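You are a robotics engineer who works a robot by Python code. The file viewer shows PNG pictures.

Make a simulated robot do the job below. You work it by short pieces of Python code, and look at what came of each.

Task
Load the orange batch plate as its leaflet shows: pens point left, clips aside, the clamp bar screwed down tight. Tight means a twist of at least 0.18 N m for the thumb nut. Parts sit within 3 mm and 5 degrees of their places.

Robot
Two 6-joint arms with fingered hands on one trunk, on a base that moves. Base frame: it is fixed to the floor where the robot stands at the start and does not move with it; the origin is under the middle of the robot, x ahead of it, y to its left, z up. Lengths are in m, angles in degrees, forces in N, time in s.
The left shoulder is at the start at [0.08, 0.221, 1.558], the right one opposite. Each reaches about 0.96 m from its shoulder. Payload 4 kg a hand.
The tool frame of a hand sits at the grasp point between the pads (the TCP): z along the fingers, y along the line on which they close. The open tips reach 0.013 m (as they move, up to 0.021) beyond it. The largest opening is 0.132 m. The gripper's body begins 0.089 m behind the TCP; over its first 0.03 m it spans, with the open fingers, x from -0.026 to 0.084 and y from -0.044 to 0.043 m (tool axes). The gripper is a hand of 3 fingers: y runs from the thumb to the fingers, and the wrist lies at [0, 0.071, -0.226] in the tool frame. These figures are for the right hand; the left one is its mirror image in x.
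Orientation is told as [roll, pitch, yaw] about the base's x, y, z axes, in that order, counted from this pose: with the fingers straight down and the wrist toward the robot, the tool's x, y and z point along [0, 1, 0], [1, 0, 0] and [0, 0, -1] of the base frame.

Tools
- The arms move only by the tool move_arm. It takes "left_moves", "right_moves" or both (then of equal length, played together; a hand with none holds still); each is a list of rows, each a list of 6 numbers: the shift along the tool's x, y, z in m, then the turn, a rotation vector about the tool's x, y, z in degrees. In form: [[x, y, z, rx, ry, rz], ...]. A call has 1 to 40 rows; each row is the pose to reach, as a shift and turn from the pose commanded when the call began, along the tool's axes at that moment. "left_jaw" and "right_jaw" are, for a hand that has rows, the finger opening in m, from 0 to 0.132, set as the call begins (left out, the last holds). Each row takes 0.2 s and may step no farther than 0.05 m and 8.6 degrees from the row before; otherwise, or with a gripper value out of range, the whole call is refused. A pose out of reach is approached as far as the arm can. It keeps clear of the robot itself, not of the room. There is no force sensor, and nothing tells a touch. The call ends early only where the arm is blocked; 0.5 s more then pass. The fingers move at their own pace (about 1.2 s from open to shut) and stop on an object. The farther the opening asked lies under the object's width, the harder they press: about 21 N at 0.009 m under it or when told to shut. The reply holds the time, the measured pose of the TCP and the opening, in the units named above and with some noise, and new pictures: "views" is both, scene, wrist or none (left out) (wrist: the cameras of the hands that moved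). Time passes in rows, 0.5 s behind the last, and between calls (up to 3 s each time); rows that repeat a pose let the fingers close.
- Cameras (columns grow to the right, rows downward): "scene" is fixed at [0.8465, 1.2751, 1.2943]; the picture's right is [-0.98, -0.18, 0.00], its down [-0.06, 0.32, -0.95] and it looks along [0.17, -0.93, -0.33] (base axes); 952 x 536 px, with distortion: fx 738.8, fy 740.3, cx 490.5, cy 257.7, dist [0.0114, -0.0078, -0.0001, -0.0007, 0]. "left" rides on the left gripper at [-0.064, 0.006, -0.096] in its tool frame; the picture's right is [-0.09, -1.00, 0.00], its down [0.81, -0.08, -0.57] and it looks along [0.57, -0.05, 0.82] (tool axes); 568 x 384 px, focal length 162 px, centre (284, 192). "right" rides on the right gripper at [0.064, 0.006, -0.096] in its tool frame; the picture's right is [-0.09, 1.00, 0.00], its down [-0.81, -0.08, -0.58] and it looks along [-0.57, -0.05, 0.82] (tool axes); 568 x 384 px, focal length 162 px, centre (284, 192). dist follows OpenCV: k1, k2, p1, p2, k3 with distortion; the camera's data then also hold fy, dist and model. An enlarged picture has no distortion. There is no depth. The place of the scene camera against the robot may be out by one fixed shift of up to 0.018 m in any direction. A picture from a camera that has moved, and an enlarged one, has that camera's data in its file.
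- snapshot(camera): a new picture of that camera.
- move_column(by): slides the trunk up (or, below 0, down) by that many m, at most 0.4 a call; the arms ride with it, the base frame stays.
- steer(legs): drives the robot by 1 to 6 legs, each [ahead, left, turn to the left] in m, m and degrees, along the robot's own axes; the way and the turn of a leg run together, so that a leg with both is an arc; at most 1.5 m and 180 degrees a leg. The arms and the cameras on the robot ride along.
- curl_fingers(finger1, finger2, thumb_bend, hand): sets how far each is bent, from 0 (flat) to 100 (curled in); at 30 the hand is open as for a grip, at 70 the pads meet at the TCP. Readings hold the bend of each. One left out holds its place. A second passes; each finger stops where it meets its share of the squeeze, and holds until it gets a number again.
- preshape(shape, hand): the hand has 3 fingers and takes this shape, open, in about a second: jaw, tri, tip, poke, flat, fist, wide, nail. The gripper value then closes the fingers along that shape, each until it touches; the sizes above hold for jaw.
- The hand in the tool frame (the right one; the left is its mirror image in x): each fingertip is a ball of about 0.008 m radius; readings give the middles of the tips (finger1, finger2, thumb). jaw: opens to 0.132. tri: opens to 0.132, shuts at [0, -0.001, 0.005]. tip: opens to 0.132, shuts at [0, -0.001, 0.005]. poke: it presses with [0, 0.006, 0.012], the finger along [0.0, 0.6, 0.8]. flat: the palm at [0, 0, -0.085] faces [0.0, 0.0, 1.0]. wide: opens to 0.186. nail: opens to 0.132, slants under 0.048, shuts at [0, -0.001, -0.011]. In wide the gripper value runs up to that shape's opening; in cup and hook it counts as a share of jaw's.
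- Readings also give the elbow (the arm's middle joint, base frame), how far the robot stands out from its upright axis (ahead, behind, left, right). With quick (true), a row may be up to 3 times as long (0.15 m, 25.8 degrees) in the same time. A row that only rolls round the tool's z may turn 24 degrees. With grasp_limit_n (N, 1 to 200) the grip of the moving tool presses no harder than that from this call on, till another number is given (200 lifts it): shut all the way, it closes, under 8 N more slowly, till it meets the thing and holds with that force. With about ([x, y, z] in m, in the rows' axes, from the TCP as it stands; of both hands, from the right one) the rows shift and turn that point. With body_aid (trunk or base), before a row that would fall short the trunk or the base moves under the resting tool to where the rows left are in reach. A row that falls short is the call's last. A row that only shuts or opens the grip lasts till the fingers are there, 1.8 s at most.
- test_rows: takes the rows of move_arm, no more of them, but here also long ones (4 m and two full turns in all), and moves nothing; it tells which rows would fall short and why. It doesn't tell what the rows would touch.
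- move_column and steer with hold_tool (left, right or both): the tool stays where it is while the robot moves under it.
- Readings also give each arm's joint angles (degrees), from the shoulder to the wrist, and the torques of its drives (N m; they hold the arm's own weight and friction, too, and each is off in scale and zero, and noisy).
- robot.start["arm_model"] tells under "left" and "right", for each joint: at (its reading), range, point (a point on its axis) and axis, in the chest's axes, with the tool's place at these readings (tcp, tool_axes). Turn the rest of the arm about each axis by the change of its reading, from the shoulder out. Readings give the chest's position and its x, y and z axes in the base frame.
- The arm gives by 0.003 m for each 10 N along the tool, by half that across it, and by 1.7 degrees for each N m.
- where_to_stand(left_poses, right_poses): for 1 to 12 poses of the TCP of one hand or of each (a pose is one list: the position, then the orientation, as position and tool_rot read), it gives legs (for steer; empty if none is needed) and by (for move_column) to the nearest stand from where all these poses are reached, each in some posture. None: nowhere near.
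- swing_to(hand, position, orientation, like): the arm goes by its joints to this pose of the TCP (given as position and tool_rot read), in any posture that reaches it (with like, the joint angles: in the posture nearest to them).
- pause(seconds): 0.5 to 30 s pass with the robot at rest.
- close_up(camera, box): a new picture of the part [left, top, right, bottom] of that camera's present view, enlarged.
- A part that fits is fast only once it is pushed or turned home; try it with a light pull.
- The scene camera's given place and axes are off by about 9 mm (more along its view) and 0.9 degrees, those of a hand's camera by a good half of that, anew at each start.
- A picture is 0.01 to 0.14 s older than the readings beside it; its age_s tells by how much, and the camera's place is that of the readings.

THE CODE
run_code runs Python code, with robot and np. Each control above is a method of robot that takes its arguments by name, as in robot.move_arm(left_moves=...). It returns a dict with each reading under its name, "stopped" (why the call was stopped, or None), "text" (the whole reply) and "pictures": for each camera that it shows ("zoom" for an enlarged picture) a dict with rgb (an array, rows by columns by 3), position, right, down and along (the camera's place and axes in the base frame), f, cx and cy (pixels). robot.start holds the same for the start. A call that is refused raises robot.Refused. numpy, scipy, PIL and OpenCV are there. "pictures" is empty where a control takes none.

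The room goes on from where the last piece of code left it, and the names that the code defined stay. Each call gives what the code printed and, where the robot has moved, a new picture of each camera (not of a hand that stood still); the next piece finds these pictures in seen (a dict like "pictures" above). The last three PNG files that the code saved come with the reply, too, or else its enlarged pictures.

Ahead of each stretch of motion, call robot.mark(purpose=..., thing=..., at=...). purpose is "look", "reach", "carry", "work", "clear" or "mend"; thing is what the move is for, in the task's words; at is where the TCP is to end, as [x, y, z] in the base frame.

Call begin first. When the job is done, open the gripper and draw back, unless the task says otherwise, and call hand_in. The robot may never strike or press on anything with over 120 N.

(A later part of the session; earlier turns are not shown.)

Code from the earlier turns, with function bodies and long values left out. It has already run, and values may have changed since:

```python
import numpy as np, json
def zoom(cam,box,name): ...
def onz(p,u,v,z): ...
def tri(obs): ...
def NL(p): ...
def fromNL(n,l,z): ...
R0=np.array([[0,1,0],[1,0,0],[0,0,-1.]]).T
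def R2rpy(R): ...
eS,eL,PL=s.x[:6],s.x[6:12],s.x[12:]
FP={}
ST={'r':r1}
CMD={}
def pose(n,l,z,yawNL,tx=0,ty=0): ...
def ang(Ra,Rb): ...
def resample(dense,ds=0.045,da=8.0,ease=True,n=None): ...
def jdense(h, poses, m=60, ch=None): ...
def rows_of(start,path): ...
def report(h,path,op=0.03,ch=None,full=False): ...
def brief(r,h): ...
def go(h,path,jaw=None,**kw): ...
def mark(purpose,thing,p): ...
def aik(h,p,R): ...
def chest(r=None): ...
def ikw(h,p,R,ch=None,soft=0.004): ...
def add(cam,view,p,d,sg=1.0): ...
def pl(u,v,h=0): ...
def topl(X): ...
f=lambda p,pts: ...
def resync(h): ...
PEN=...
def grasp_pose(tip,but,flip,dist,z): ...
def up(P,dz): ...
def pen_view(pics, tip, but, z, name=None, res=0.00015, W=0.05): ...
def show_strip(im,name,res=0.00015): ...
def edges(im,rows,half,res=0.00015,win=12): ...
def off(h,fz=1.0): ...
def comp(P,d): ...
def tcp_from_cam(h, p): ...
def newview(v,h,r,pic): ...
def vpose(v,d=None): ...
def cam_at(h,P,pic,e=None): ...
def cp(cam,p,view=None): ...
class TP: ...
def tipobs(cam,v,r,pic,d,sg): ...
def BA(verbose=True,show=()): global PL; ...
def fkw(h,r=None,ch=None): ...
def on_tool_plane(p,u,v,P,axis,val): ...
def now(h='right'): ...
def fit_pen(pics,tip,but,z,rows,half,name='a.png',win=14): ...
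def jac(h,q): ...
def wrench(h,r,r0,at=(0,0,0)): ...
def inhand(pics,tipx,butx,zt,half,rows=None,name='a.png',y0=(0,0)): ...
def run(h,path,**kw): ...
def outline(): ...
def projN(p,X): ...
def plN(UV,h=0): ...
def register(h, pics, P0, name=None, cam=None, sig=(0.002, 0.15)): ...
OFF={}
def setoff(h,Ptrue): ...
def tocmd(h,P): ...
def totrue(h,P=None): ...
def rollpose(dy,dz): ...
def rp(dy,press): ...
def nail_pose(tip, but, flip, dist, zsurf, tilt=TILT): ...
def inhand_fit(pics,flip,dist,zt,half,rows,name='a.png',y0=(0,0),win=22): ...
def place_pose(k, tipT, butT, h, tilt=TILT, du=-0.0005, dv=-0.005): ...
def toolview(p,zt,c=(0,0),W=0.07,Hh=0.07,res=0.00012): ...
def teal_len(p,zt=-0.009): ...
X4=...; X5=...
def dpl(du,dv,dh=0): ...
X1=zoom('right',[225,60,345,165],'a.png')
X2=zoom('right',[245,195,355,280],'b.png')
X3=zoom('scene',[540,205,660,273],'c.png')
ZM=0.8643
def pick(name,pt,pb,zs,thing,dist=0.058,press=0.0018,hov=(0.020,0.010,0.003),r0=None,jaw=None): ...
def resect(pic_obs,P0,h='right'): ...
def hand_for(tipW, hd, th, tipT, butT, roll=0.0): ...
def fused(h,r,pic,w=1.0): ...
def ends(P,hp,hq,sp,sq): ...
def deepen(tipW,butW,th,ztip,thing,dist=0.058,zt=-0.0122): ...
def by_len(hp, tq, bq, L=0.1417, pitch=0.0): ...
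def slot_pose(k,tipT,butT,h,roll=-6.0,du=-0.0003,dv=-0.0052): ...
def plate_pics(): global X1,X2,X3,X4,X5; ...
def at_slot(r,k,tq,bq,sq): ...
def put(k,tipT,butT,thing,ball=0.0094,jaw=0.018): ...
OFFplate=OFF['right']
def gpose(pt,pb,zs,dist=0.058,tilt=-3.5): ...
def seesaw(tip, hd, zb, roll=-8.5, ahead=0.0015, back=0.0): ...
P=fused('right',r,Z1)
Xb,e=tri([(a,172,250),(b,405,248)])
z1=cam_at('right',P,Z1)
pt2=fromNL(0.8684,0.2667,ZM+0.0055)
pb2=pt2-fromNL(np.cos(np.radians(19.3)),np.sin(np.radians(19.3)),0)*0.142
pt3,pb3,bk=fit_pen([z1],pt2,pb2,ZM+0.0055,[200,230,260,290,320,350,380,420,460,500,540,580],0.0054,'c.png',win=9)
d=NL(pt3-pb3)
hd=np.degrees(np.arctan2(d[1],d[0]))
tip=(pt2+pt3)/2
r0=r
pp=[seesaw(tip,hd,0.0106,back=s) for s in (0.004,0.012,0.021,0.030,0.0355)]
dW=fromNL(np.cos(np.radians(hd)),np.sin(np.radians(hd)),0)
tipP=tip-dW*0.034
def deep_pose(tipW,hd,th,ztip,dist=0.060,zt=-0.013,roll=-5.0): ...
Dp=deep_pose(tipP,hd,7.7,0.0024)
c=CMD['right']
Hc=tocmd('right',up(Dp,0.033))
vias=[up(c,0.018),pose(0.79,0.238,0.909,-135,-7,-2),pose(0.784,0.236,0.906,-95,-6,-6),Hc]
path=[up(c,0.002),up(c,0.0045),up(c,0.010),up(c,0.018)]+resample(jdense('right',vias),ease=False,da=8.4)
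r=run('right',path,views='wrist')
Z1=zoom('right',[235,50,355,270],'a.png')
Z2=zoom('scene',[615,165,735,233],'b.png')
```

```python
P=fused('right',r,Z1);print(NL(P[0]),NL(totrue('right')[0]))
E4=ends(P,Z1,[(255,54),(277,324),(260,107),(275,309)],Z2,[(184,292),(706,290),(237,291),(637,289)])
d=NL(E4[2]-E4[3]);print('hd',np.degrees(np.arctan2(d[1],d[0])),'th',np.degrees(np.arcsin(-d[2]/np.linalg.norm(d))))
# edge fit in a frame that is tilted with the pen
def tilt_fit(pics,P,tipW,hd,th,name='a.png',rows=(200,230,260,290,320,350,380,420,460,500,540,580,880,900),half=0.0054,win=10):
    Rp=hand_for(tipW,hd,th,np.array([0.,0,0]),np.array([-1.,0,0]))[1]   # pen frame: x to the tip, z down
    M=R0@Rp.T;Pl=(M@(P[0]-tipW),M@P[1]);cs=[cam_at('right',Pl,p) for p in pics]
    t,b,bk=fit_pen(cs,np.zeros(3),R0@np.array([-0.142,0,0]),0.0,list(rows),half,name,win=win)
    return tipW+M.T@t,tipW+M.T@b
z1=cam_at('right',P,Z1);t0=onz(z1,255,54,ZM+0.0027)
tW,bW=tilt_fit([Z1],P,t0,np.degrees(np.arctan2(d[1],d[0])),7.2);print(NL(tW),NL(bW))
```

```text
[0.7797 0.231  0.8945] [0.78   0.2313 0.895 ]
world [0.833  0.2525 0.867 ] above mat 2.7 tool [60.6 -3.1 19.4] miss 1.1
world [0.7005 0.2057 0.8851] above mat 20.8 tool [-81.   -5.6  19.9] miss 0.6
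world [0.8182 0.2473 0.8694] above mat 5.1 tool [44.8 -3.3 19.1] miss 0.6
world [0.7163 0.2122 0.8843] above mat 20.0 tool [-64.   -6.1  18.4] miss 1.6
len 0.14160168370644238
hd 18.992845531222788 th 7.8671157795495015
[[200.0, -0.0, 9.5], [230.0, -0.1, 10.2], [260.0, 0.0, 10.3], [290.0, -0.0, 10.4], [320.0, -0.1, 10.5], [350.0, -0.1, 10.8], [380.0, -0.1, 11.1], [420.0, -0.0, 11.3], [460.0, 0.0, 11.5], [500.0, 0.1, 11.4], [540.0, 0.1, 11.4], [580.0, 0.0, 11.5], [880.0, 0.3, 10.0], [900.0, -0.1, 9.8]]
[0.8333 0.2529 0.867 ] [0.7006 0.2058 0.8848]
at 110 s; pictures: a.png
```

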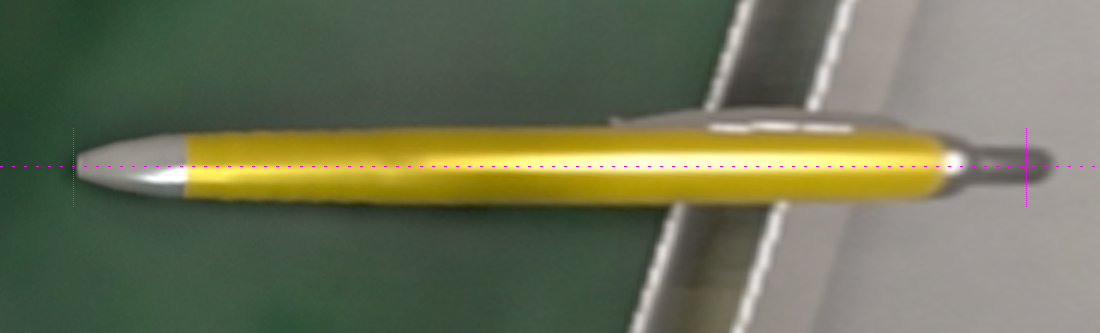

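```python
d=NL(tW-bW);hd=np.degrees(np.arctan2(d[1],d[0]));setoff('right',(P[0]+[0,0,0.0002],P[1]))
Dp=deep_pose(tW-d*0,hd,7.4,0.0027,dist=0.0595,zt=-0.0126,roll=-1.5);Dp=(Dp[0]-Dp[1][:,0]*0.0004,Dp[1]);Dc=tocmd('right',Dp)
mark('reach','yellow pen',Dp[0]);r0=r
r=run('right',[up(Dc,z) for z in (0.031,0.027,0.020,0.012,0.005,0.0)],jaw=0.0175,views='wrist');print(r['right_fingertips'],wrench('right',r,r0)[0])
Z1=zoom('right',[235,50,355,270],'b.png');Z2=zoom('scene',[615,165,735,233],'c.png')
tT,bT,bk=inhand_fit([Z1],False,0.0595,-0.0126,0.0054,[200,230,260,290,320,350,380,420,460,500,880,900],'a.png',win=12);print(tT,bT)
```

```text
t 111.7 stopped None right [0.7751 0.2313 0.8628] rot [-7.4, -1.7, -106.5] w 0.0162 q [5.2, 11.3, 0.0, 66.4, 31.8, -100.4, 66.8] trunk 0.029
   err tool [-2.1 -1.3 -1.7] [-0.17  0.21 -0.14]
[[0.0114, 0.014, -0.0118], [-0.0125, 0.0145, -0.0119], [0.0004, -0.0155, -0.0128]] [-0.1  0.1  0.2]
[[200.0, 0.1, 9.7], [230.0, 0.1, 9.9], [260.0, -0.0, 10.1], [290.0, 0.0, 10.4], [320.0, 0.0, 10.6], [350.0, 0.0, 10.7], [380.0, -0.3, 10.9], [420.0, 0.0, 11.5], [460.0, -0.1, 11.4], [500.0, -0.2, 11.3], [880.0, 0.4, 11.7], [900.0, -0.3, 10.3]]
[ 0.0594  0.0006 -0.0126] [-0.0824 -0.0015 -0.0126]
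at 112 s; pictures: scene, right, b.png, c.png, a.png
```

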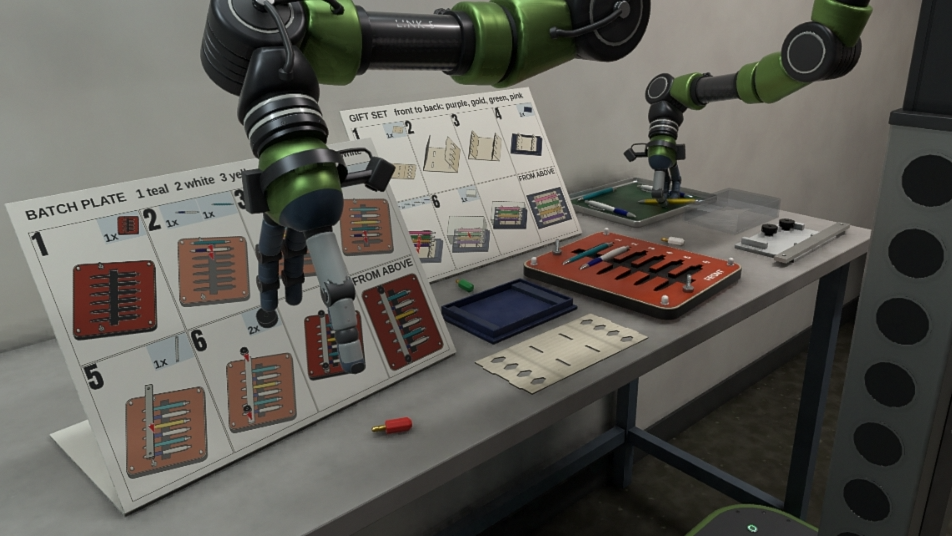

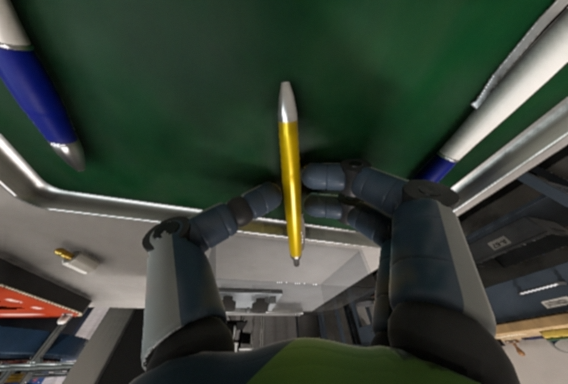

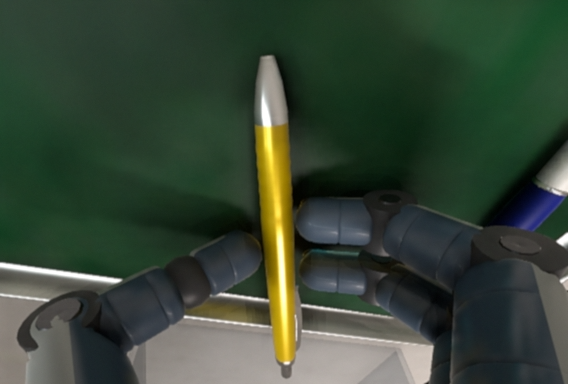

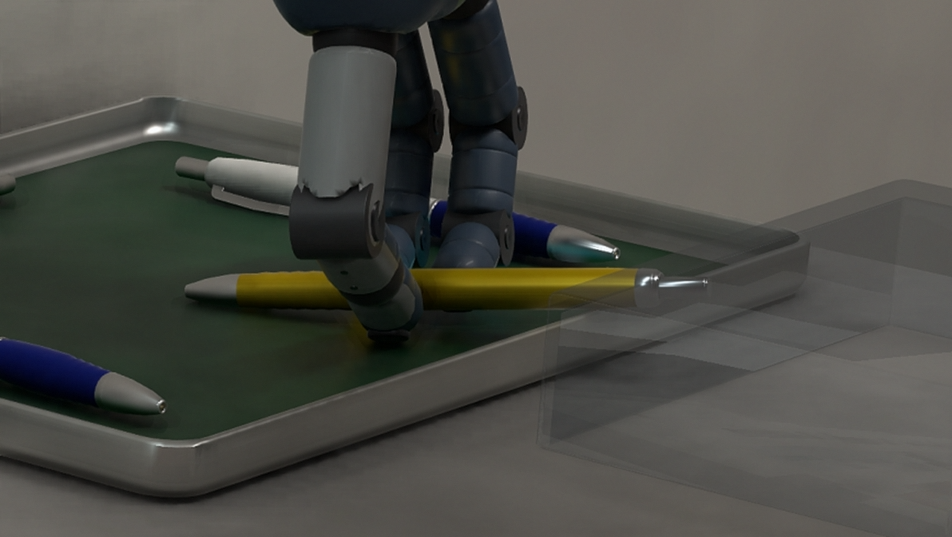

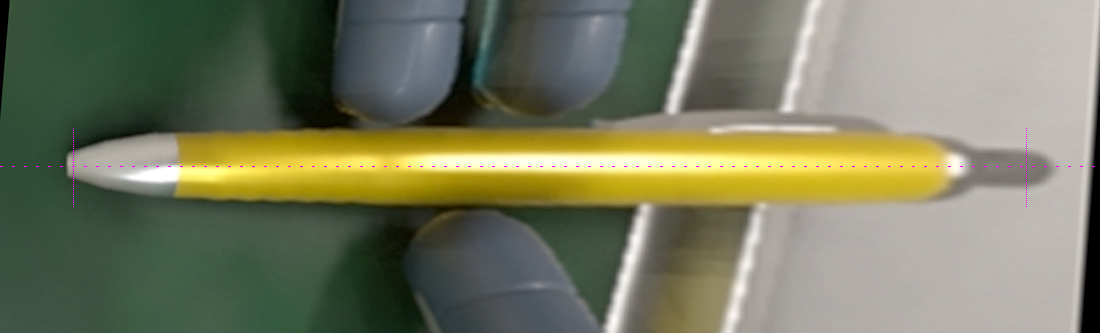

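```python
c=CMD['right'];c2=up(c,0.0006)
r=go('right',[c2],jaw=0.0,grasp_limit_n=4.5,views='wrist');print(r['right_fingertips'],wrench('right',r,r0)[0])
Z1=zoom('right',[235,50,355,270],'b.png');Z2=zoom('scene',[615,165,735,233],'c.png')
tT,bT,bk=inhand_fit([Z1],False,0.060,-0.013,0.0054,[200,230,260,290,320,350,380,880,900],'a.png',win=12);print(tT,bT)
```

```text
t 112.8 stopped None right [0.7756 0.2324 0.8626] rot [-7.4, -1.7, -106.4] w 0.0084 q [5.2, 11.3, 0.0, 66.5, 31.9, -100.5, 66.9] trunk 0.029
   err tool [-1.3 -2.2 -1.1] [-0.18  0.21 -0.24]
[[0.0121, 0.0114, -0.0109], [-0.012, 0.0118, -0.0111], [0.0002, -0.0123, -0.0132]] [-0.3 -0.5 -2.4]
[[200.0, 0.1, 9.6], [230.0, 0.0, 9.8], [260.0, 0.0, 10.0], [290.0, 0.0, 10.3], [320.0, 0.1, 10.5], [350.0, -0.1, 10.5], [380.0, -0.2, 10.9], [880.0, -0.1, 9.9], [900.0, 0.1, 10.2]]
[ 0.0599 -0.0007 -0.013 ] [-0.0819  0.0005 -0.013 ]
at 113 s; pictures: scene, right, b.png, c.png, a.png
```

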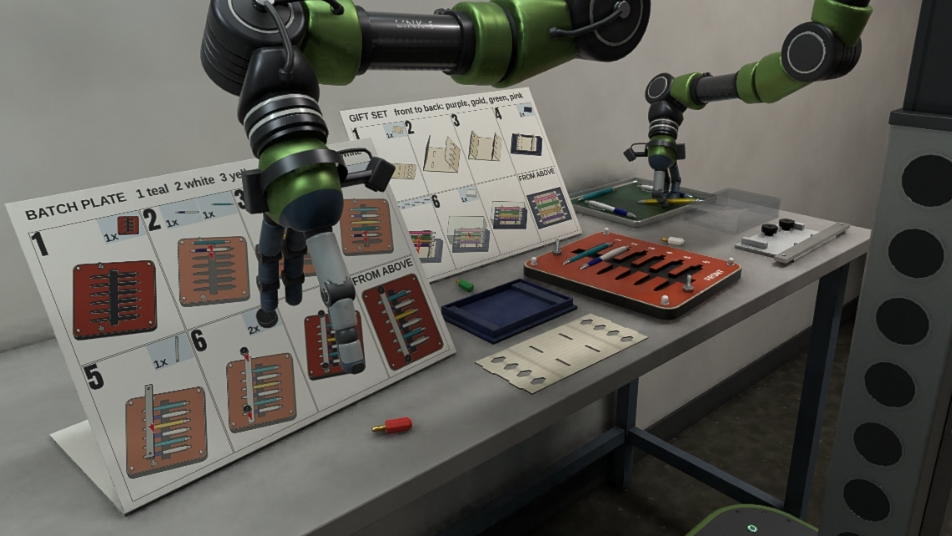

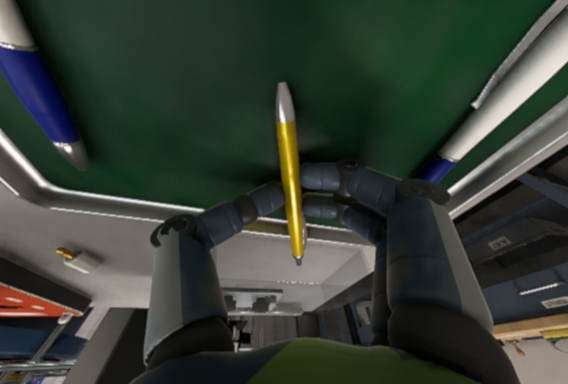

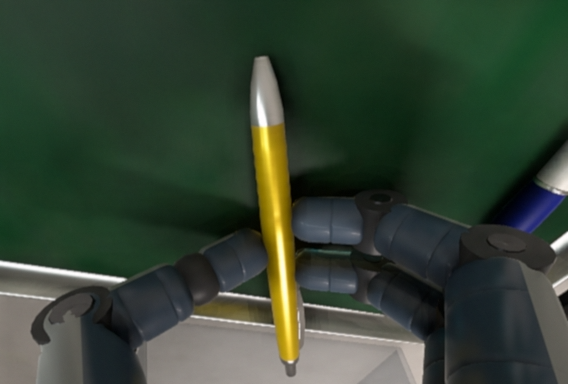

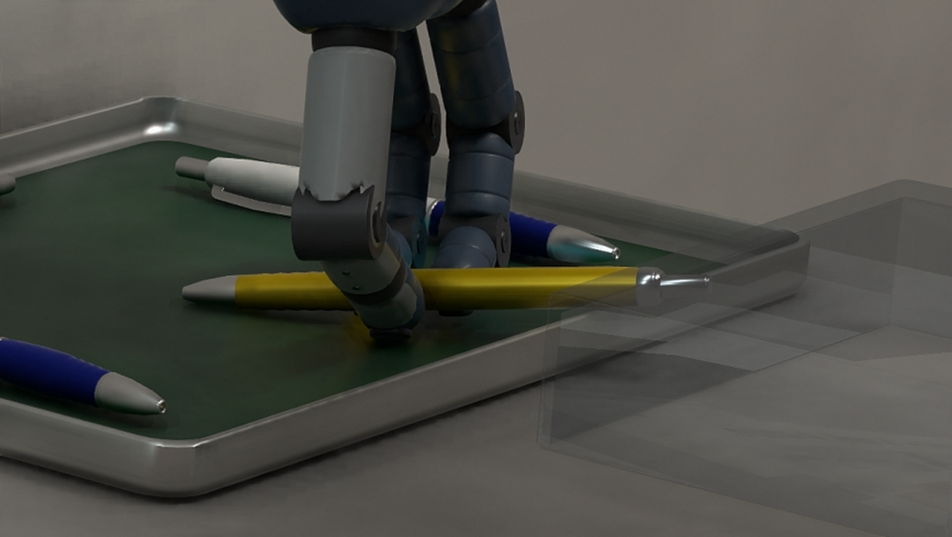

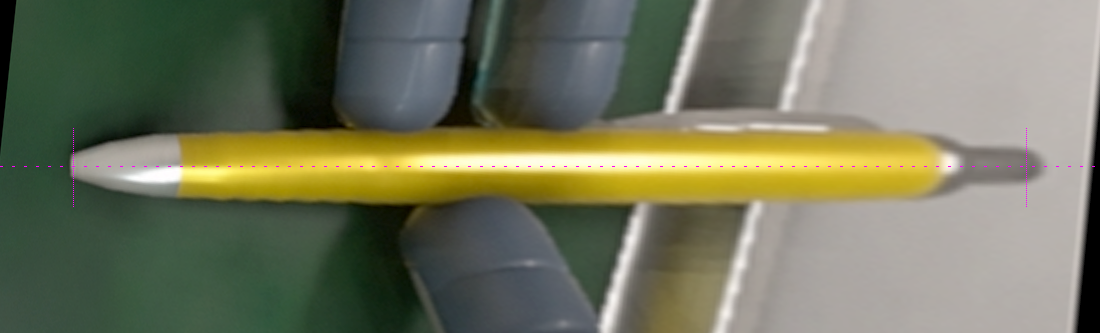

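```python
tipT,butT=np.array([0.0603,-0.0007,-0.013]),np.array([-0.0815,0.0005,-0.013])
c=CMD['right'];S=slot_pose(3,tipT,butT,0.019,roll=-7.0)
mark('carry','yellow pen',S[0])
r=go('right',[(c[0]+fromNL(0.001,0,0.006),c[1]),(c[0]+fromNL(0.003,0.001,0.018),c[1])],views='wrist');print(r['right_fingertips'])
Z1=zoom('right',[235,50,355,270],'b.png')
tT,bT,bk=inhand_fit([Z1],False,0.060,-0.013,0.0054,[200,230,260,290,320,350,380,880,900],'a.png',win=12);print(tT,bT)
```

```text
t 114.1 stopped None right [0.7798 0.2322 0.8811] rot [-7.4, -1.8, -106.3] w 0.008 q [5.0, 10.9, 0.0, 70.2, 32.2, -103.2, 68.9] trunk 0.029
   err tool [-0.5 -0.6 -1.6] [-0.3   0.21 -0.33]
[[0.0121, 0.0114, -0.0109], [-0.012, 0.0118, -0.0111], [0.0001, -0.0118, -0.0124]]
[[200.0, 0.1, 9.6], [230.0, 0.1, 10.2], [260.0, 0.1, 10.2], [290.0, 0.1, 10.5], [320.0, 0.0, 10.6], [350.0, -0.0, 10.6], [380.0, -0.2, 10.8], [880.0, 0.3, 10.6], [900.0, -0.2, 10.4]]
[ 0.0599 -0.0007 -0.013 ] [-0.0819  0.0004 -0.013 ]
at 114 s; pictures: scene, right, b.png, a.png
```

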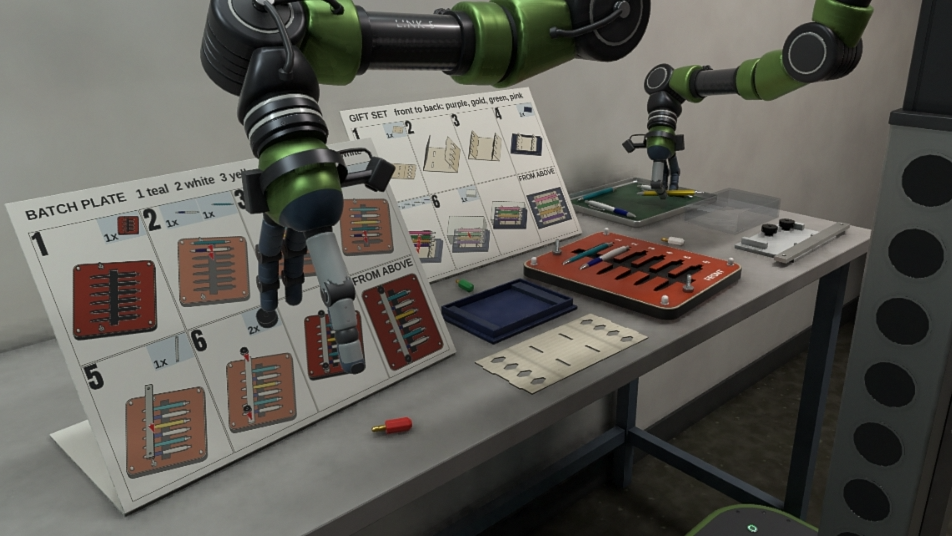

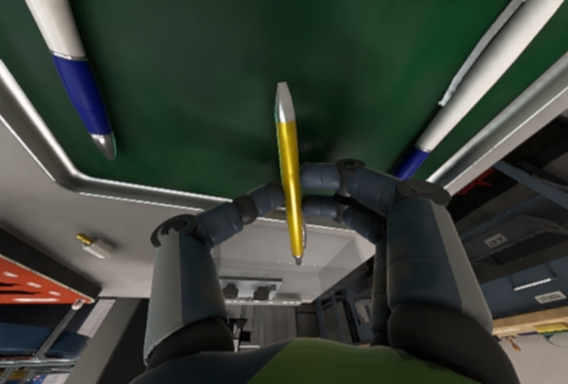

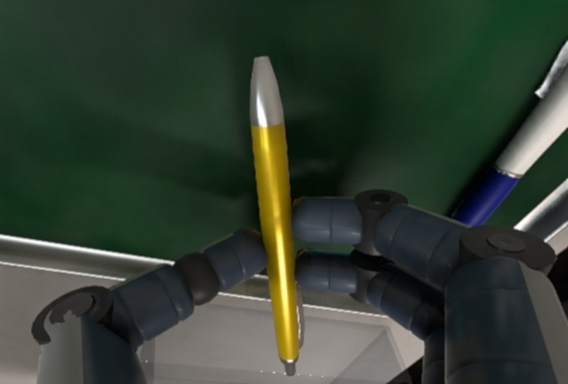

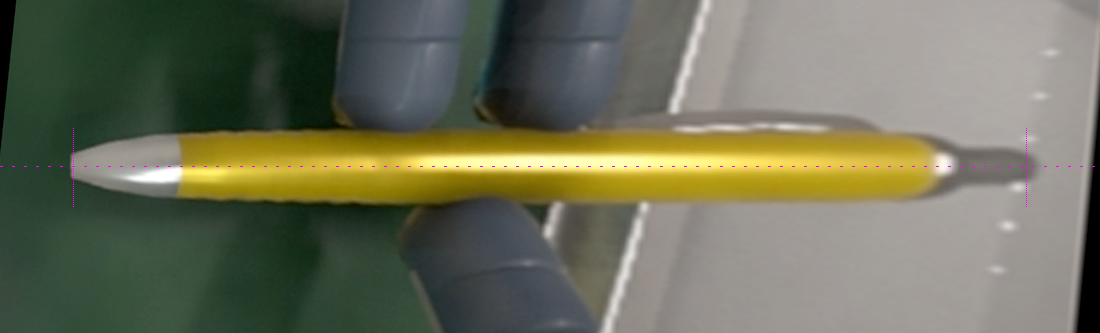

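```python
c=CMD['right'];OFF['right']=OFFplate
S=slot_pose(3,tipT,butT,0.020,roll=-7.0);Sc=tocmd('right',S)
vias=[c,pose(0.778,0.255,0.912,-66,-2,-6),pose(0.725,0.40,0.925,-42,-3,-3),pose(0.63,0.585,0.915,-6,-6),Sc]
path=resample(jdense('right',vias),ds=0.049,da=8.4);report('right',path)
print(min((p[0]+p[1]@butT)[2] for p in path),min((p[0]+p[1]@tipT)[2] for p in path))
r=run('right',path,views='wrist');print(r['right_fingertips']);plate_pics()
```

```text
right 11 rows, joint margin 6.4 {'wall': 0.089, 'leaf2': 0.084, 'leaf1': 0.287, 'box': 0.051, 'nuts': 0.131, 'studs': 0.056}
0.9028783878118474 0.9036965536618873
t 117.0 stopped None right [0.5985 0.62   0.8906] rot [0.3, -7.3, -32.4] w 0.0079 q [-57.8, 15.7, 0.0, 66.3, 26.6, -101.3, 54.3] trunk 0.029
   err tool [-0.2 -3.3 -0.5] [-0.24 -0.08 -0.13]
[[0.0121, 0.0114, -0.0109], [-0.012, 0.0118, -0.0111], [0.0001, -0.0118, -0.0124]]
at 117 s; pictures: scene, right, a.png, b.png, c.png
```

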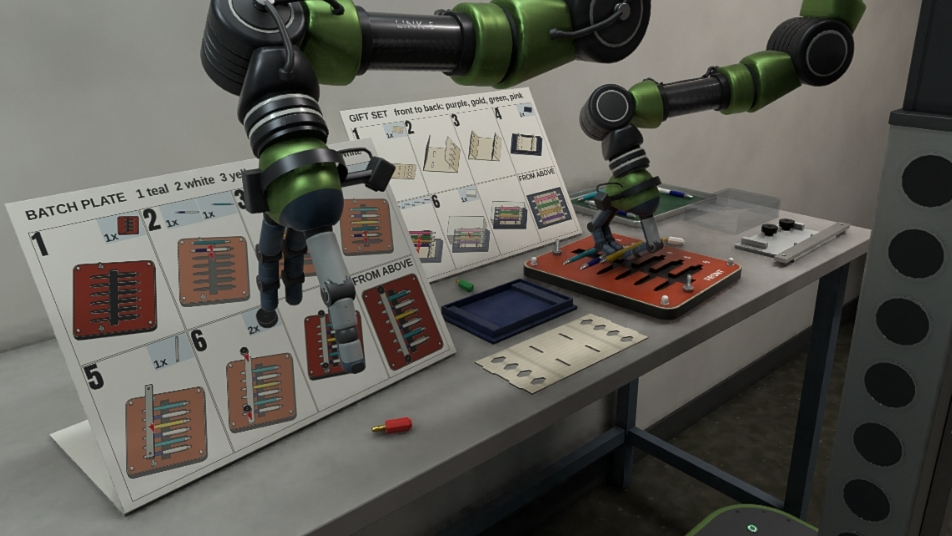

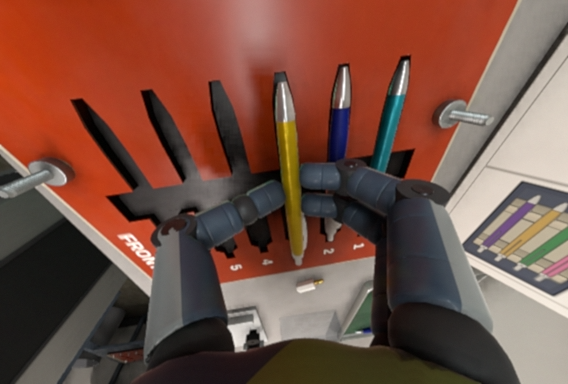

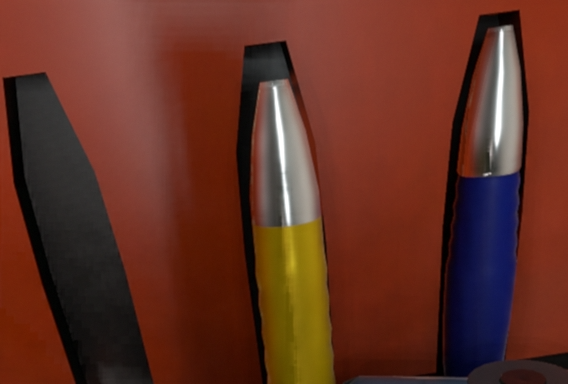

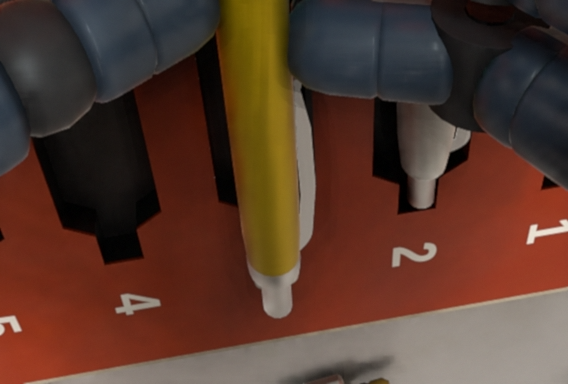

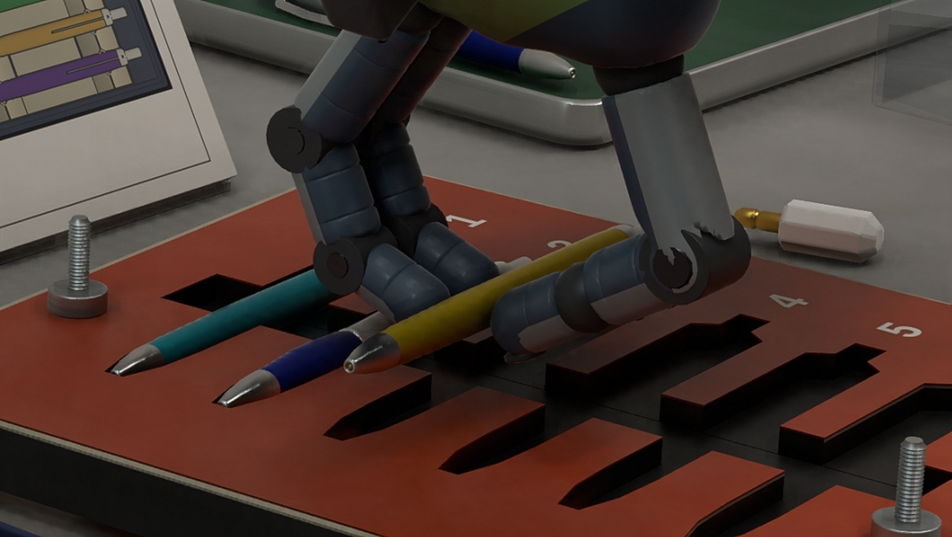

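```python
tipT,butT=at_slot(r,3,(274,80),(277,306),(350,367))
tT,bT,bk=inhand_fit([X5],False,0.060,-0.013,0.0054,[200,230,260,290,320,350,380,880,900],'a.png',win=12);print(tT,bT)
```

```text
register: n 326 inl 307 med 0.103 d mm [-0.88 -0.56 -1.65] deg [-0.08  0.14 -0.28]
off [-0.0027 -0.0004 -0.0022]
tip tool [ 60.8  -0.8 -12.7] miss 0.7
but tool [-81.2   0.3 -12.2]
tip [-1.4 64.1 18.1] but [ -2.1 -77.9  17.6] balls [np.float64(17.7), np.float64(18.0), np.float64(16.4)]
[[200.0, 0.1, 9.7], [230.0, 0.0, 10.1], [260.0, 0.1, 10.2], [290.0, 0.0, 10.3], [320.0, 0.1, 10.5], [350.0, -0.0, 10.7], [380.0, -0.3, 10.7], [880.0, 0.2, 11.4], [900.0, -0.1, 10.8]]
[ 0.0599 -0.0008 -0.013 ] [-0.0819  0.0005 -0.013 ]
at 117 s; pictures: a.png
```

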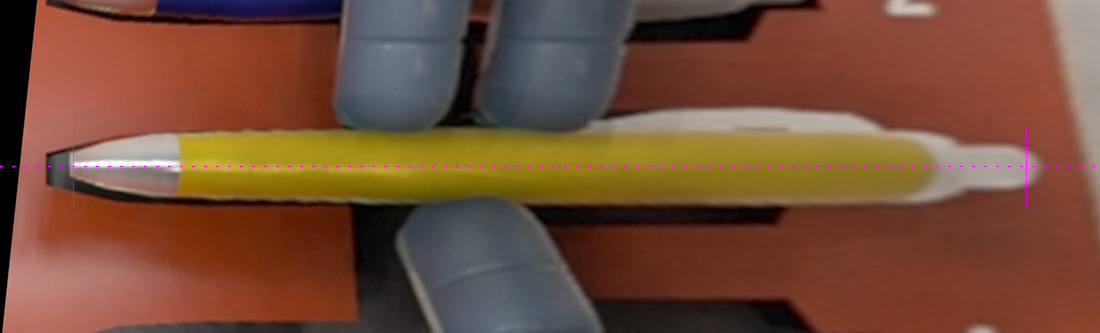

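```python
def put(k,tipT,butT,thing,ball=0.0092,jaw=0.018,roll=-9.0):
    tf=np.array([[0.012,0.012,-0.011],[-0.012,0.012,-0.011]])
    S=slot_pose(k,tipT,butT,0.0,roll=roll);h=ball-min(topl(S[0]+S[1]@t)[2] for t in tf);print('pen axis at release %.1f mm'%(h*1e3))
    S=slot_pose(k,tipT,butT,h,roll=roll);Sc=tocmd('right',S);r0=ST['r'];mark('carry',thing,S[0])
    r=run('right',[up(Sc,0.003),Sc]);print('F',wrench('right',r,r0)[0])
    mark('clear',thing,S[0]+[0,0,0.02])
    return go('right',[Sc],jaw=jaw,views='wrist')
tipT,butT=np.array([0.0606,-0.0008,-0.0128]),np.array([-0.0814,0.0004,-0.0124])
r=put(3,tipT,butT,'yellow pen');plate_pics()
```

```text
pen axis at release 8.9 mm
t 118.0 stopped None right [0.6029 0.6214 0.8808] rot [0.4, -9.2, -32.5] w 0.0079 q [-58.5, 15.7, 0.0, 65.2, 25.1, -98.7, 54.0] trunk 0.029
   err tool [-1.  -0.7  0.5] [-0.21  0.13  0.19]
F [ 0.4 -0.8  0.7]
t 119.1 stopped None right [0.6028 0.6219 0.8809] rot [0.4, -9.2, -32.5] w 0.0165 q [-58.5, 15.7, 0.0, 65.1, 25.1, -98.7, 54.1] trunk 0.029
   err tool [-0.5 -0.8  0.4] [-0.21  0.13  0.19]
at 120 s; pictures: scene, right, a.png, b.png, c.png
```

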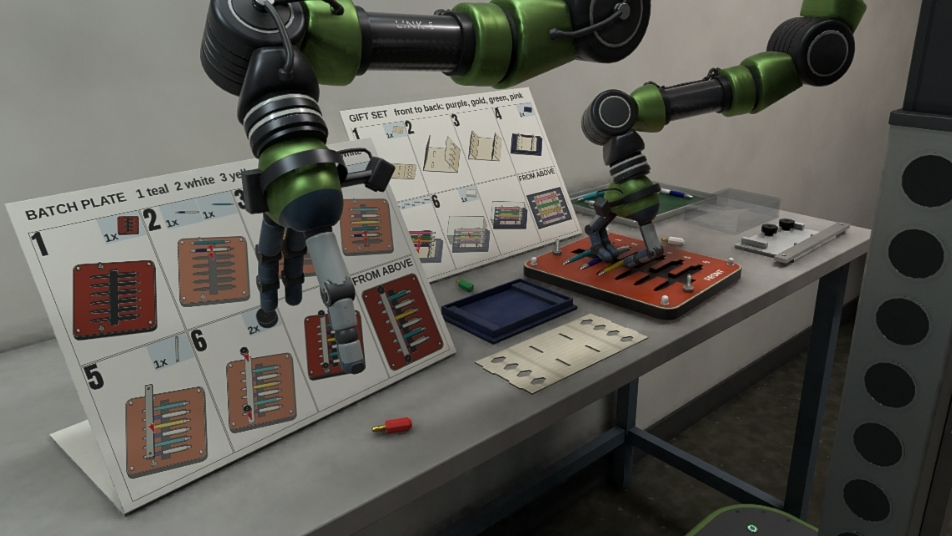

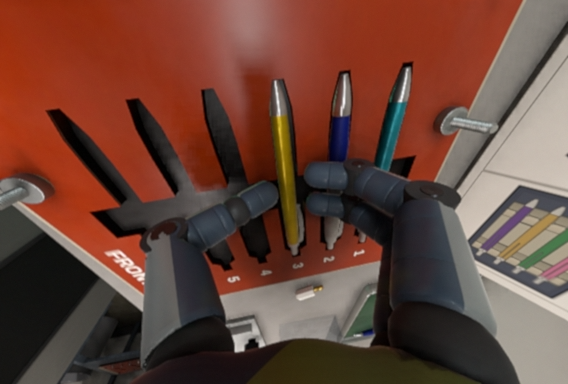

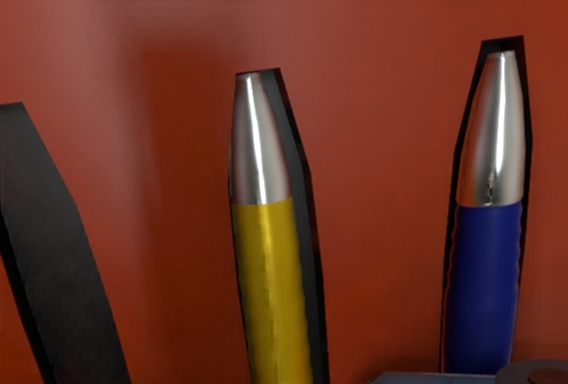

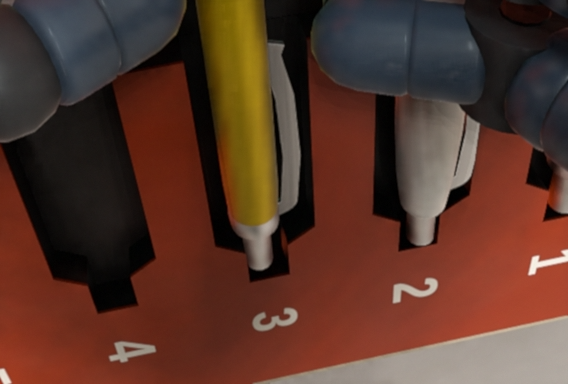

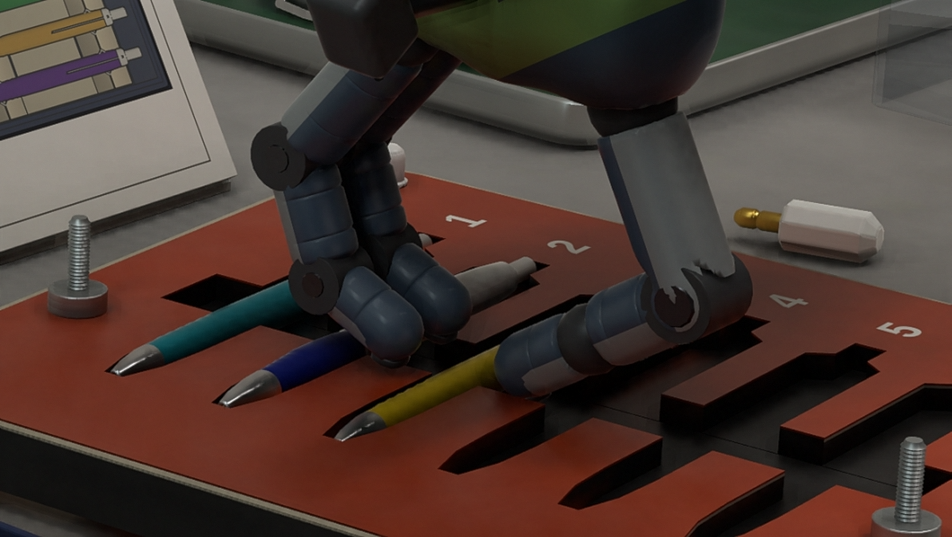

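```python
P=register('right',[X4,X1,X2],fused('right',r,X4));setoff('right',P)
x1=cam_at('right',P,X1);x2=cam_at('right',P,X2);x5=cam_at('right',P,X5);x4=cam_at('right',P,X4);x3=cp('scene',X3)
for k,hq,sq in [(3,(249,73),(338,438)),(2,(502,52),(219,402))]:
    X,e=tri([(x1,*hq),(x3,*sq)]);print(k,'tip',((topl(X)-[(3.5-k)*PL[4],0,0])*1e3).round(1),e)
    print(k,'tip on z',((topl(onz(x1,*hq,PL[2]-0.0014))-[(3.5-k)*PL[4],0,0])*1e3).round(1))
print('slot end 3',[((topl(onz(x1,*q,PL[2]))-[0.5*PL[4],0,0])*1e3).round(1) for q in [(235,72),(279,68)]])
print('slot end 2',[((topl(onz(x1,*q,PL[2]))-[1.5*PL[4],0,0])*1e3).round(1) for q in [(482,40),(523,35)]])
print('slot rear 3',[((topl(onz(x2,*q,PL[2]))-[0.5*PL[4],0,0])*1e3).round(1) for q in [(252,281),(289,275)]])
for k in (3,):
    t,b,bk=fit_pen([x1,x2,x5],pl((3.5-k)*PL[4]-0.0012,0.068,-0.0014),pl((3.5-k)*PL[4]-0.0012,-0.074,-0.0014),PL[2]-0.0014,[200,230,260,290,320,350,380,740,780,820,860],0.0054,'a.png',win=9)
    print((topl(t)-[(3.5-k)*PL[4],0,0])*1e3,(topl(b)-[(3.5-k)*PL[4],0,0])*1e3)
```

```text
register: n 398 inl 362 med 0.143 d mm [ 0.07  0.7  -0.01] deg [ 0.05  0.08 -0.27]
3 tip [-1.4 67.9  0.4] [0.00038671702523348497, 0.0003867170252335287]
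3 tip on z [-0.9 68.1 -1.4]
2 tip [ 0.6 66.8  0.1] [0.0005162317520692439, 0.000516231752069176]
2 tip on z [ 0.8 66.6 -1.4]
slot end 3 [array([-2.9, 68.4,  0. ]), array([ 3. , 68.2,  0. ])]
slot end 2 [array([-2.9, 68.3,  0. ]), array([ 3. , 68.2,  0. ])]
slot rear 3 [array([ -4. , -78.6,   0. ]), array([  4.4, -79.2,   0. ])]
[[200.0, 0.1, 9.8], [230.0, 0.1, 10.2], [260.0, -0.0, 10.6], [290.0, -0.0, 10.7], [320.0, -0.0, 10.8], [350.0, -0.0, 10.9], [380.0, -0.2, 11.3], [740.0, 0.1, 12.0], [780.0, 0.1, 12.2], [820.0, 0.1, 12.3], [860.0, -0.1, 11.7]]
[-1.6471 67.9494 -1.4   ] [ -1.0713 -73.9494  -1.4   ]
at 120 s; pictures: a.png
```

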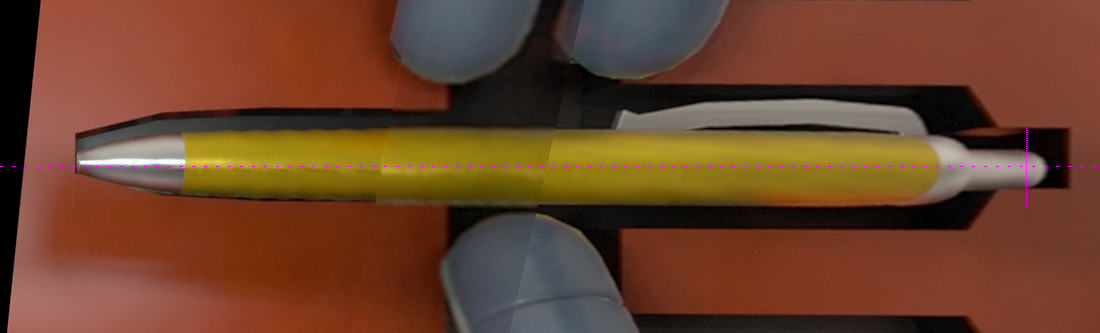

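```python
OFFplate=OFF['right'];print(NL(OFFplate[0]))
pt=np.r_[FP['wAtip'][:2],ZM+0.006];pb=np.r_[FP['wAbut'][:2],ZM+0.006];print(NL(pt),NL(pb))
OFF87=(fromNL(-0.0005,0.001,0.0016),np.eye(3))
G=gpose(pt,pb,ZM,0.058,-8.0);print(NL(G[0]),R2rpy(G[1])+[0,0,36.5],ikw('right',*G))
c=CMD['right'];OFF['right']=OFF87;Hc=tocmd('right',up(G,0.028));OFF['right']=OFFplate
vias=[up(c,0.008),up(c,0.024),pose(0.67,0.55,0.93,18,-14),pose(0.745,0.44,0.935,46,-22),pose(0.81,0.365,0.915,78,-11),Hc]
path=[up(c,0.008)]+resample(jdense('right',vias),ease=True,da=8.3)
report('right',path,full=True)
print(robot.test_rows(right_moves=rows_of(c,path))['text'])
```

```text
[-0.0023  0.0007 -0.0013]
[0.7647 0.3538 0.8703] [0.906  0.3416 0.8703]
[0.8227 0.3518 0.861 ] [ 0.     -8.     85.0737] [-20.9037  16.6142   0.      59.8428 -28.3008 -91.4131 -61.2786]
[0.603 0.622 0.889] [ 0. -9.  4.] [ -58.   16.    0.   66.   25. -100.   54.]
[0.604 0.62  0.91 ] [ 0. -9.  5.] [ -58.   15.    0.   71.   25. -104.   55.]
[0.628 0.591 0.925] [ -0. -11.  11.] [ -54.   12.    0.   77.   21. -110.   47.]
[0.658 0.561 0.929] [ -0. -13.  16.] [ -50.   10.    0.   81.   16. -113.   37.]
[0.69  0.532 0.932] [  1. -16.  22.] [ -45.    8.    0.   84.   11. -113.   25.]
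[0.714 0.5   0.934] [  2. -20.  29.] [ -40.    5.    0.   88.    6. -113.   11.]
[0.73  0.47  0.935] [  1. -21.  36.] [ -35.    3.    0.   90.    1. -112.   -2.]
[0.743 0.444 0.935] [  0. -22.  45.] [ -31.    2.    0.   91.   -4. -111.  -15.]
[0.756 0.425 0.934] [ -1. -21.  53.] [ -28.    3.    0.   90.   -9. -110.  -26.]
[0.772 0.408 0.932] [ -1. -19.  60.] [ -26.    5.    0.   88.  -13. -109.  -37.]
[0.787 0.392 0.928] [ -1. -16.  68.] [ -24.    8.    0.   84.  -17. -107.  -46.]
[0.803 0.375 0.921] [ -0. -13.  75.] [ -22.   11.    0.   79.  -22. -105.  -55.]
[0.817 0.357 0.904] [ 0. -9. 81.] [ -21.   14.    0.   71.  -27. -100.  -62.]
[0.823 0.351 0.887] [ 0. -8. 85.] [-21.  15.   0.  67. -28. -96. -64.]
right 14 rows, joint margin 1.6 {'wall': 0.093, 'leaf2': 0.061, 'leaf1': 0.285, 'box': 0.098, 'nuts': 0.141, 'studs': 0.055}
every row is in reach
right fingertips at the last pose, as now bent (base frame): [[0.87, -0.188, 0.9], [0.889, -0.203, 0.901], [0.857, -0.221, 0.897]]
at 120 s; pictures: scene
```

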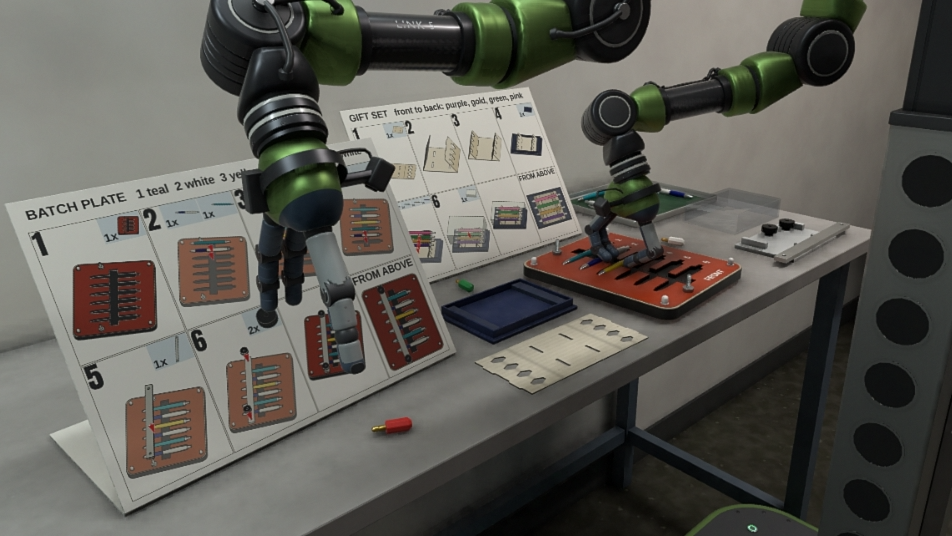

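```python
vias=[up(c,0.008),up(c,0.024),pose(0.67,0.55,0.93,18,-17),pose(0.745,0.44,0.935,46,-23),pose(0.81,0.365,0.915,78,-11),Hc]
path=[up(c,0.008)]+resample(jdense('right',vias),ease=True,da=8.3);report('right',path)
mark('reach','white pen',G[0])
r=run('right',path,views='wrist');OFF['right']=OFF87
Z1=zoom('right',[235,50,355,270],'b.png');Z2=zoom('scene',[570,175,670,231],'c.png');Z3=zoom('right',[250,90,400,230],'a.png')
```

```text
right 14 rows, joint margin 3.7 {'wall': 0.093, 'leaf2': 0.061, 'leaf1': 0.285, 'box': 0.098, 'nuts': 0.139, 'studs': 0.055}
t 122.9 stopped None right [0.8216 0.3516 0.8892] rot [0.2, -8.1, 48.4] w 0.0172 q [-21.1, 14.7, 0.0, 68.0, -28.5, -97.0, -64.0] trunk 0.029
   err tool [ 1.7  0.9 -1.7] [-0.1   0.18  0.17]
at 123 s; pictures: scene, right, b.png, c.png, a.png
```

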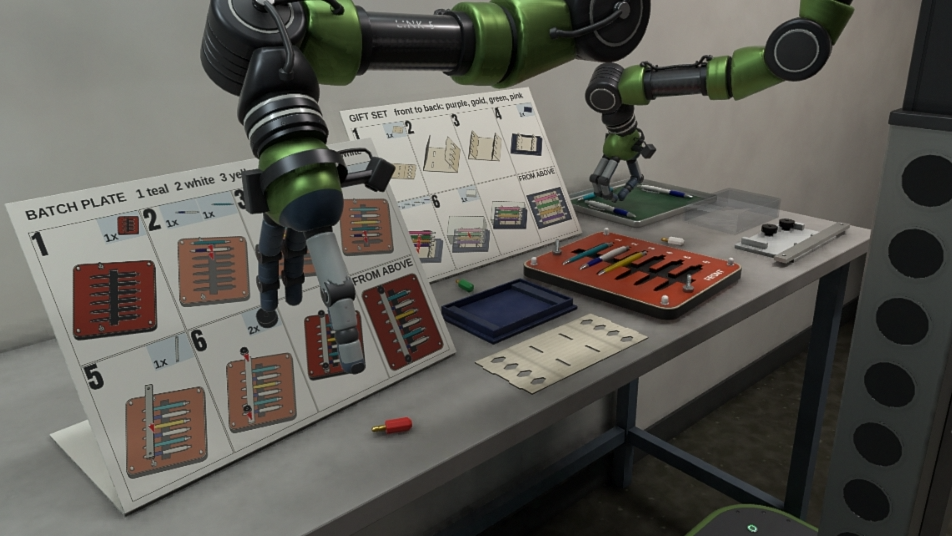

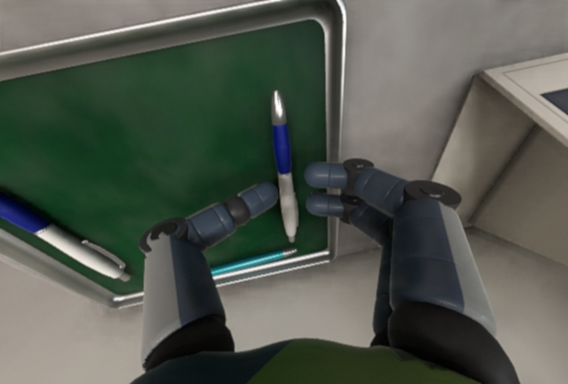

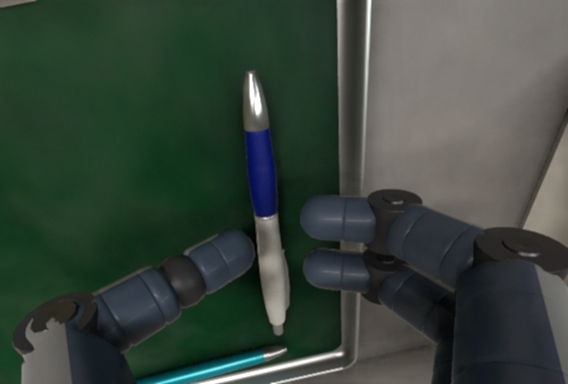

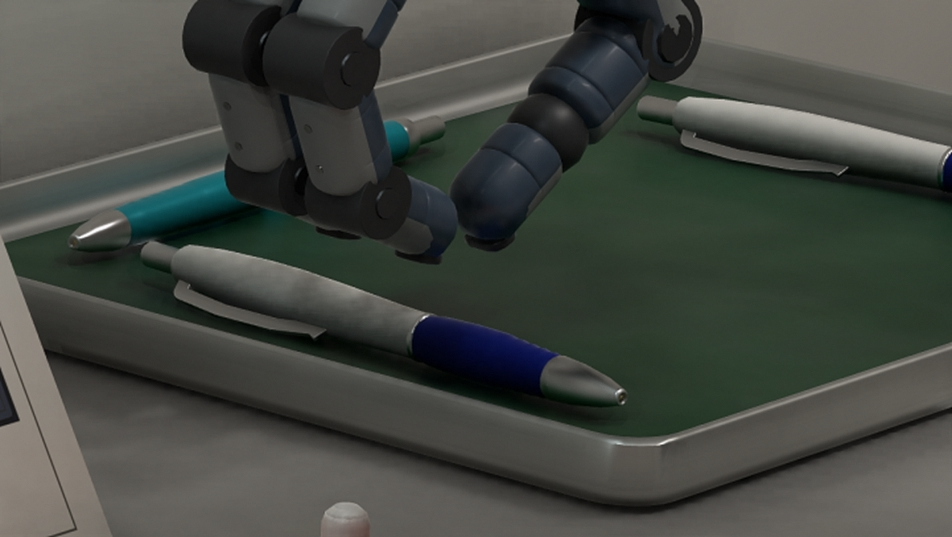

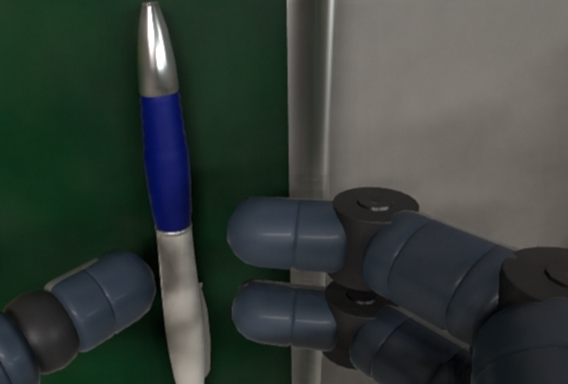

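```python
P=fused('right',r,Z1);print(NL(P[0]),NL(totrue('right')[0]))
z1=cam_at('right',P,Z1);z3=cam_at('right',P,Z3)
E4=ends(P,Z1,[(251,71),(278,331),(256,130),(266,217)],Z2,[(622,397),(148,255),(549,377),(420,337)])
pt=onz(z1,251,71,ZM+0.0062);b=onz(z1,278,331,ZM+0.0062);pb=pt+(b-pt)/np.linalg.norm(b-pt)*0.142
pt,pb,bk=fit_pen([z1],pt,pb,ZM+0.0062,[230,260,290,320,350,380,410,480,510,540,570],0.0056,'a.png',win=9);print(NL(pt),NL(pb))
for q in [(333,20),(331,150),(328,275),(323,370)]: print('rim outer',NL(onz(z3,*q,0.876)))
for q in [(286,20),(288,150),(290,275),(291,370)]: print('mat edge',NL(onz(z3,*q,ZM)))
```

```text
[0.8216 0.3517 0.8892] [0.8227 0.3518 0.889 ]
world [0.765  0.3539 0.8704] above mat 6.1 tool [56.6 -5.3 18.3] miss 0.5
world [0.9058 0.3414 0.8706] above mat 6.3 tool [-84.8  -5.4  17.8] miss 0.0
world [0.785 0.352 0.87 ] above mat 5.7 tool [36.5 -5.5 18.6] miss 0.4
world [0.8231 0.3486 0.8704] above mat 6.1 tool [-1.8 -5.6 18.1] miss 0.8
len 0.14139782281681557
[[230.0, -0.0, 10.6], [260.0, -0.0, 11.2], [290.0, -0.1, 11.7], [320.0, 0.0, 12.5], [350.0, 0.1, 12.6], [380.0, 0.0, 12.4], [410.0, 0.1, 12.1], [480.0, 0.0, 11.0], [510.0, -0.1, 11.4], [540.0, -0.1, 11.8], [570.0, 0.0, 12.1]]
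[0.7652 0.354  0.8705] [0.9066 0.3411 0.8705]
rim outer [0.7762 0.394  0.876 ]
rim outer [0.807  0.3943 0.876 ]
rim outer [0.8488 0.3944 0.876 ]
rim outer [0.8934 0.3934 0.876 ]
mat edge [0.7758 0.3872 0.8643]
mat edge [0.8092 0.3866 0.8643]
mat edge [0.8544 0.3859 0.8643]
mat edge [0.9031 0.3849 0.8643]
at 123 s; pictures: a.png
```

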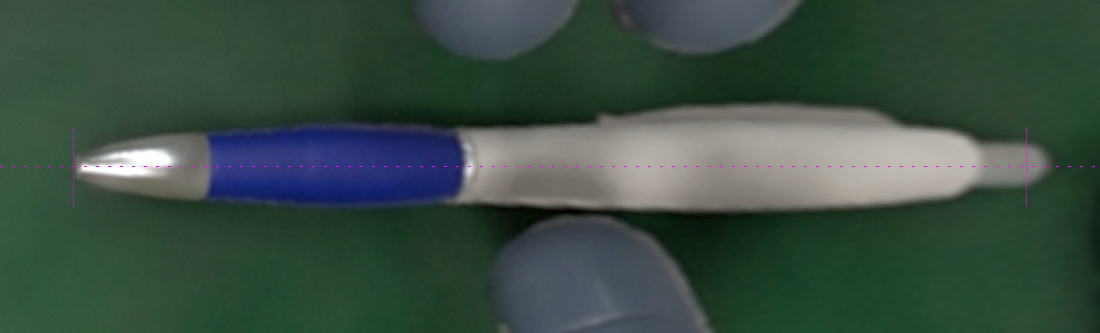

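```python
PEN['whiteA']=(pt,pb);setoff('right',(np.r_[P[0][:2],CMD['right'][0][2]+0.0016],P[1]))
G=gpose(pt,pb,ZM,0.058,-5.5);Gc=tocmd('right',G);mark('reach','white pen',G[0]);r0=r
r=run('right',[up(Gc,z) for z in (0.017,0.007,0.002,-0.0026)],views='wrist');print(r['right_fingertips'],'F',wrench('right',r,r0)[0])
Z1=zoom('right',[235,50,355,270],'b.png');Z2=zoom('scene',[570,175,670,231],'c.png')
```

```text
t 124.5 stopped None right [0.8237 0.3501 0.8614] rot [-0.2, -5.6, 48.6] w 0.0184 q [-22.1, 17.5, 0.0, 58.6, -30.3, -92.6, -60.0] trunk 0.029
   err tool [ 1.1  0.2 -4.7] [-0.14 -0.09 -0.2 ]
[[0.0122, 0.0158, -0.0114], [-0.0116, 0.0171, -0.0106], [0.0003, -0.0159, -0.0142]] F [  0.8  -2.5 -13.7]
at 124 s; pictures: scene, right, b.png, c.png
```

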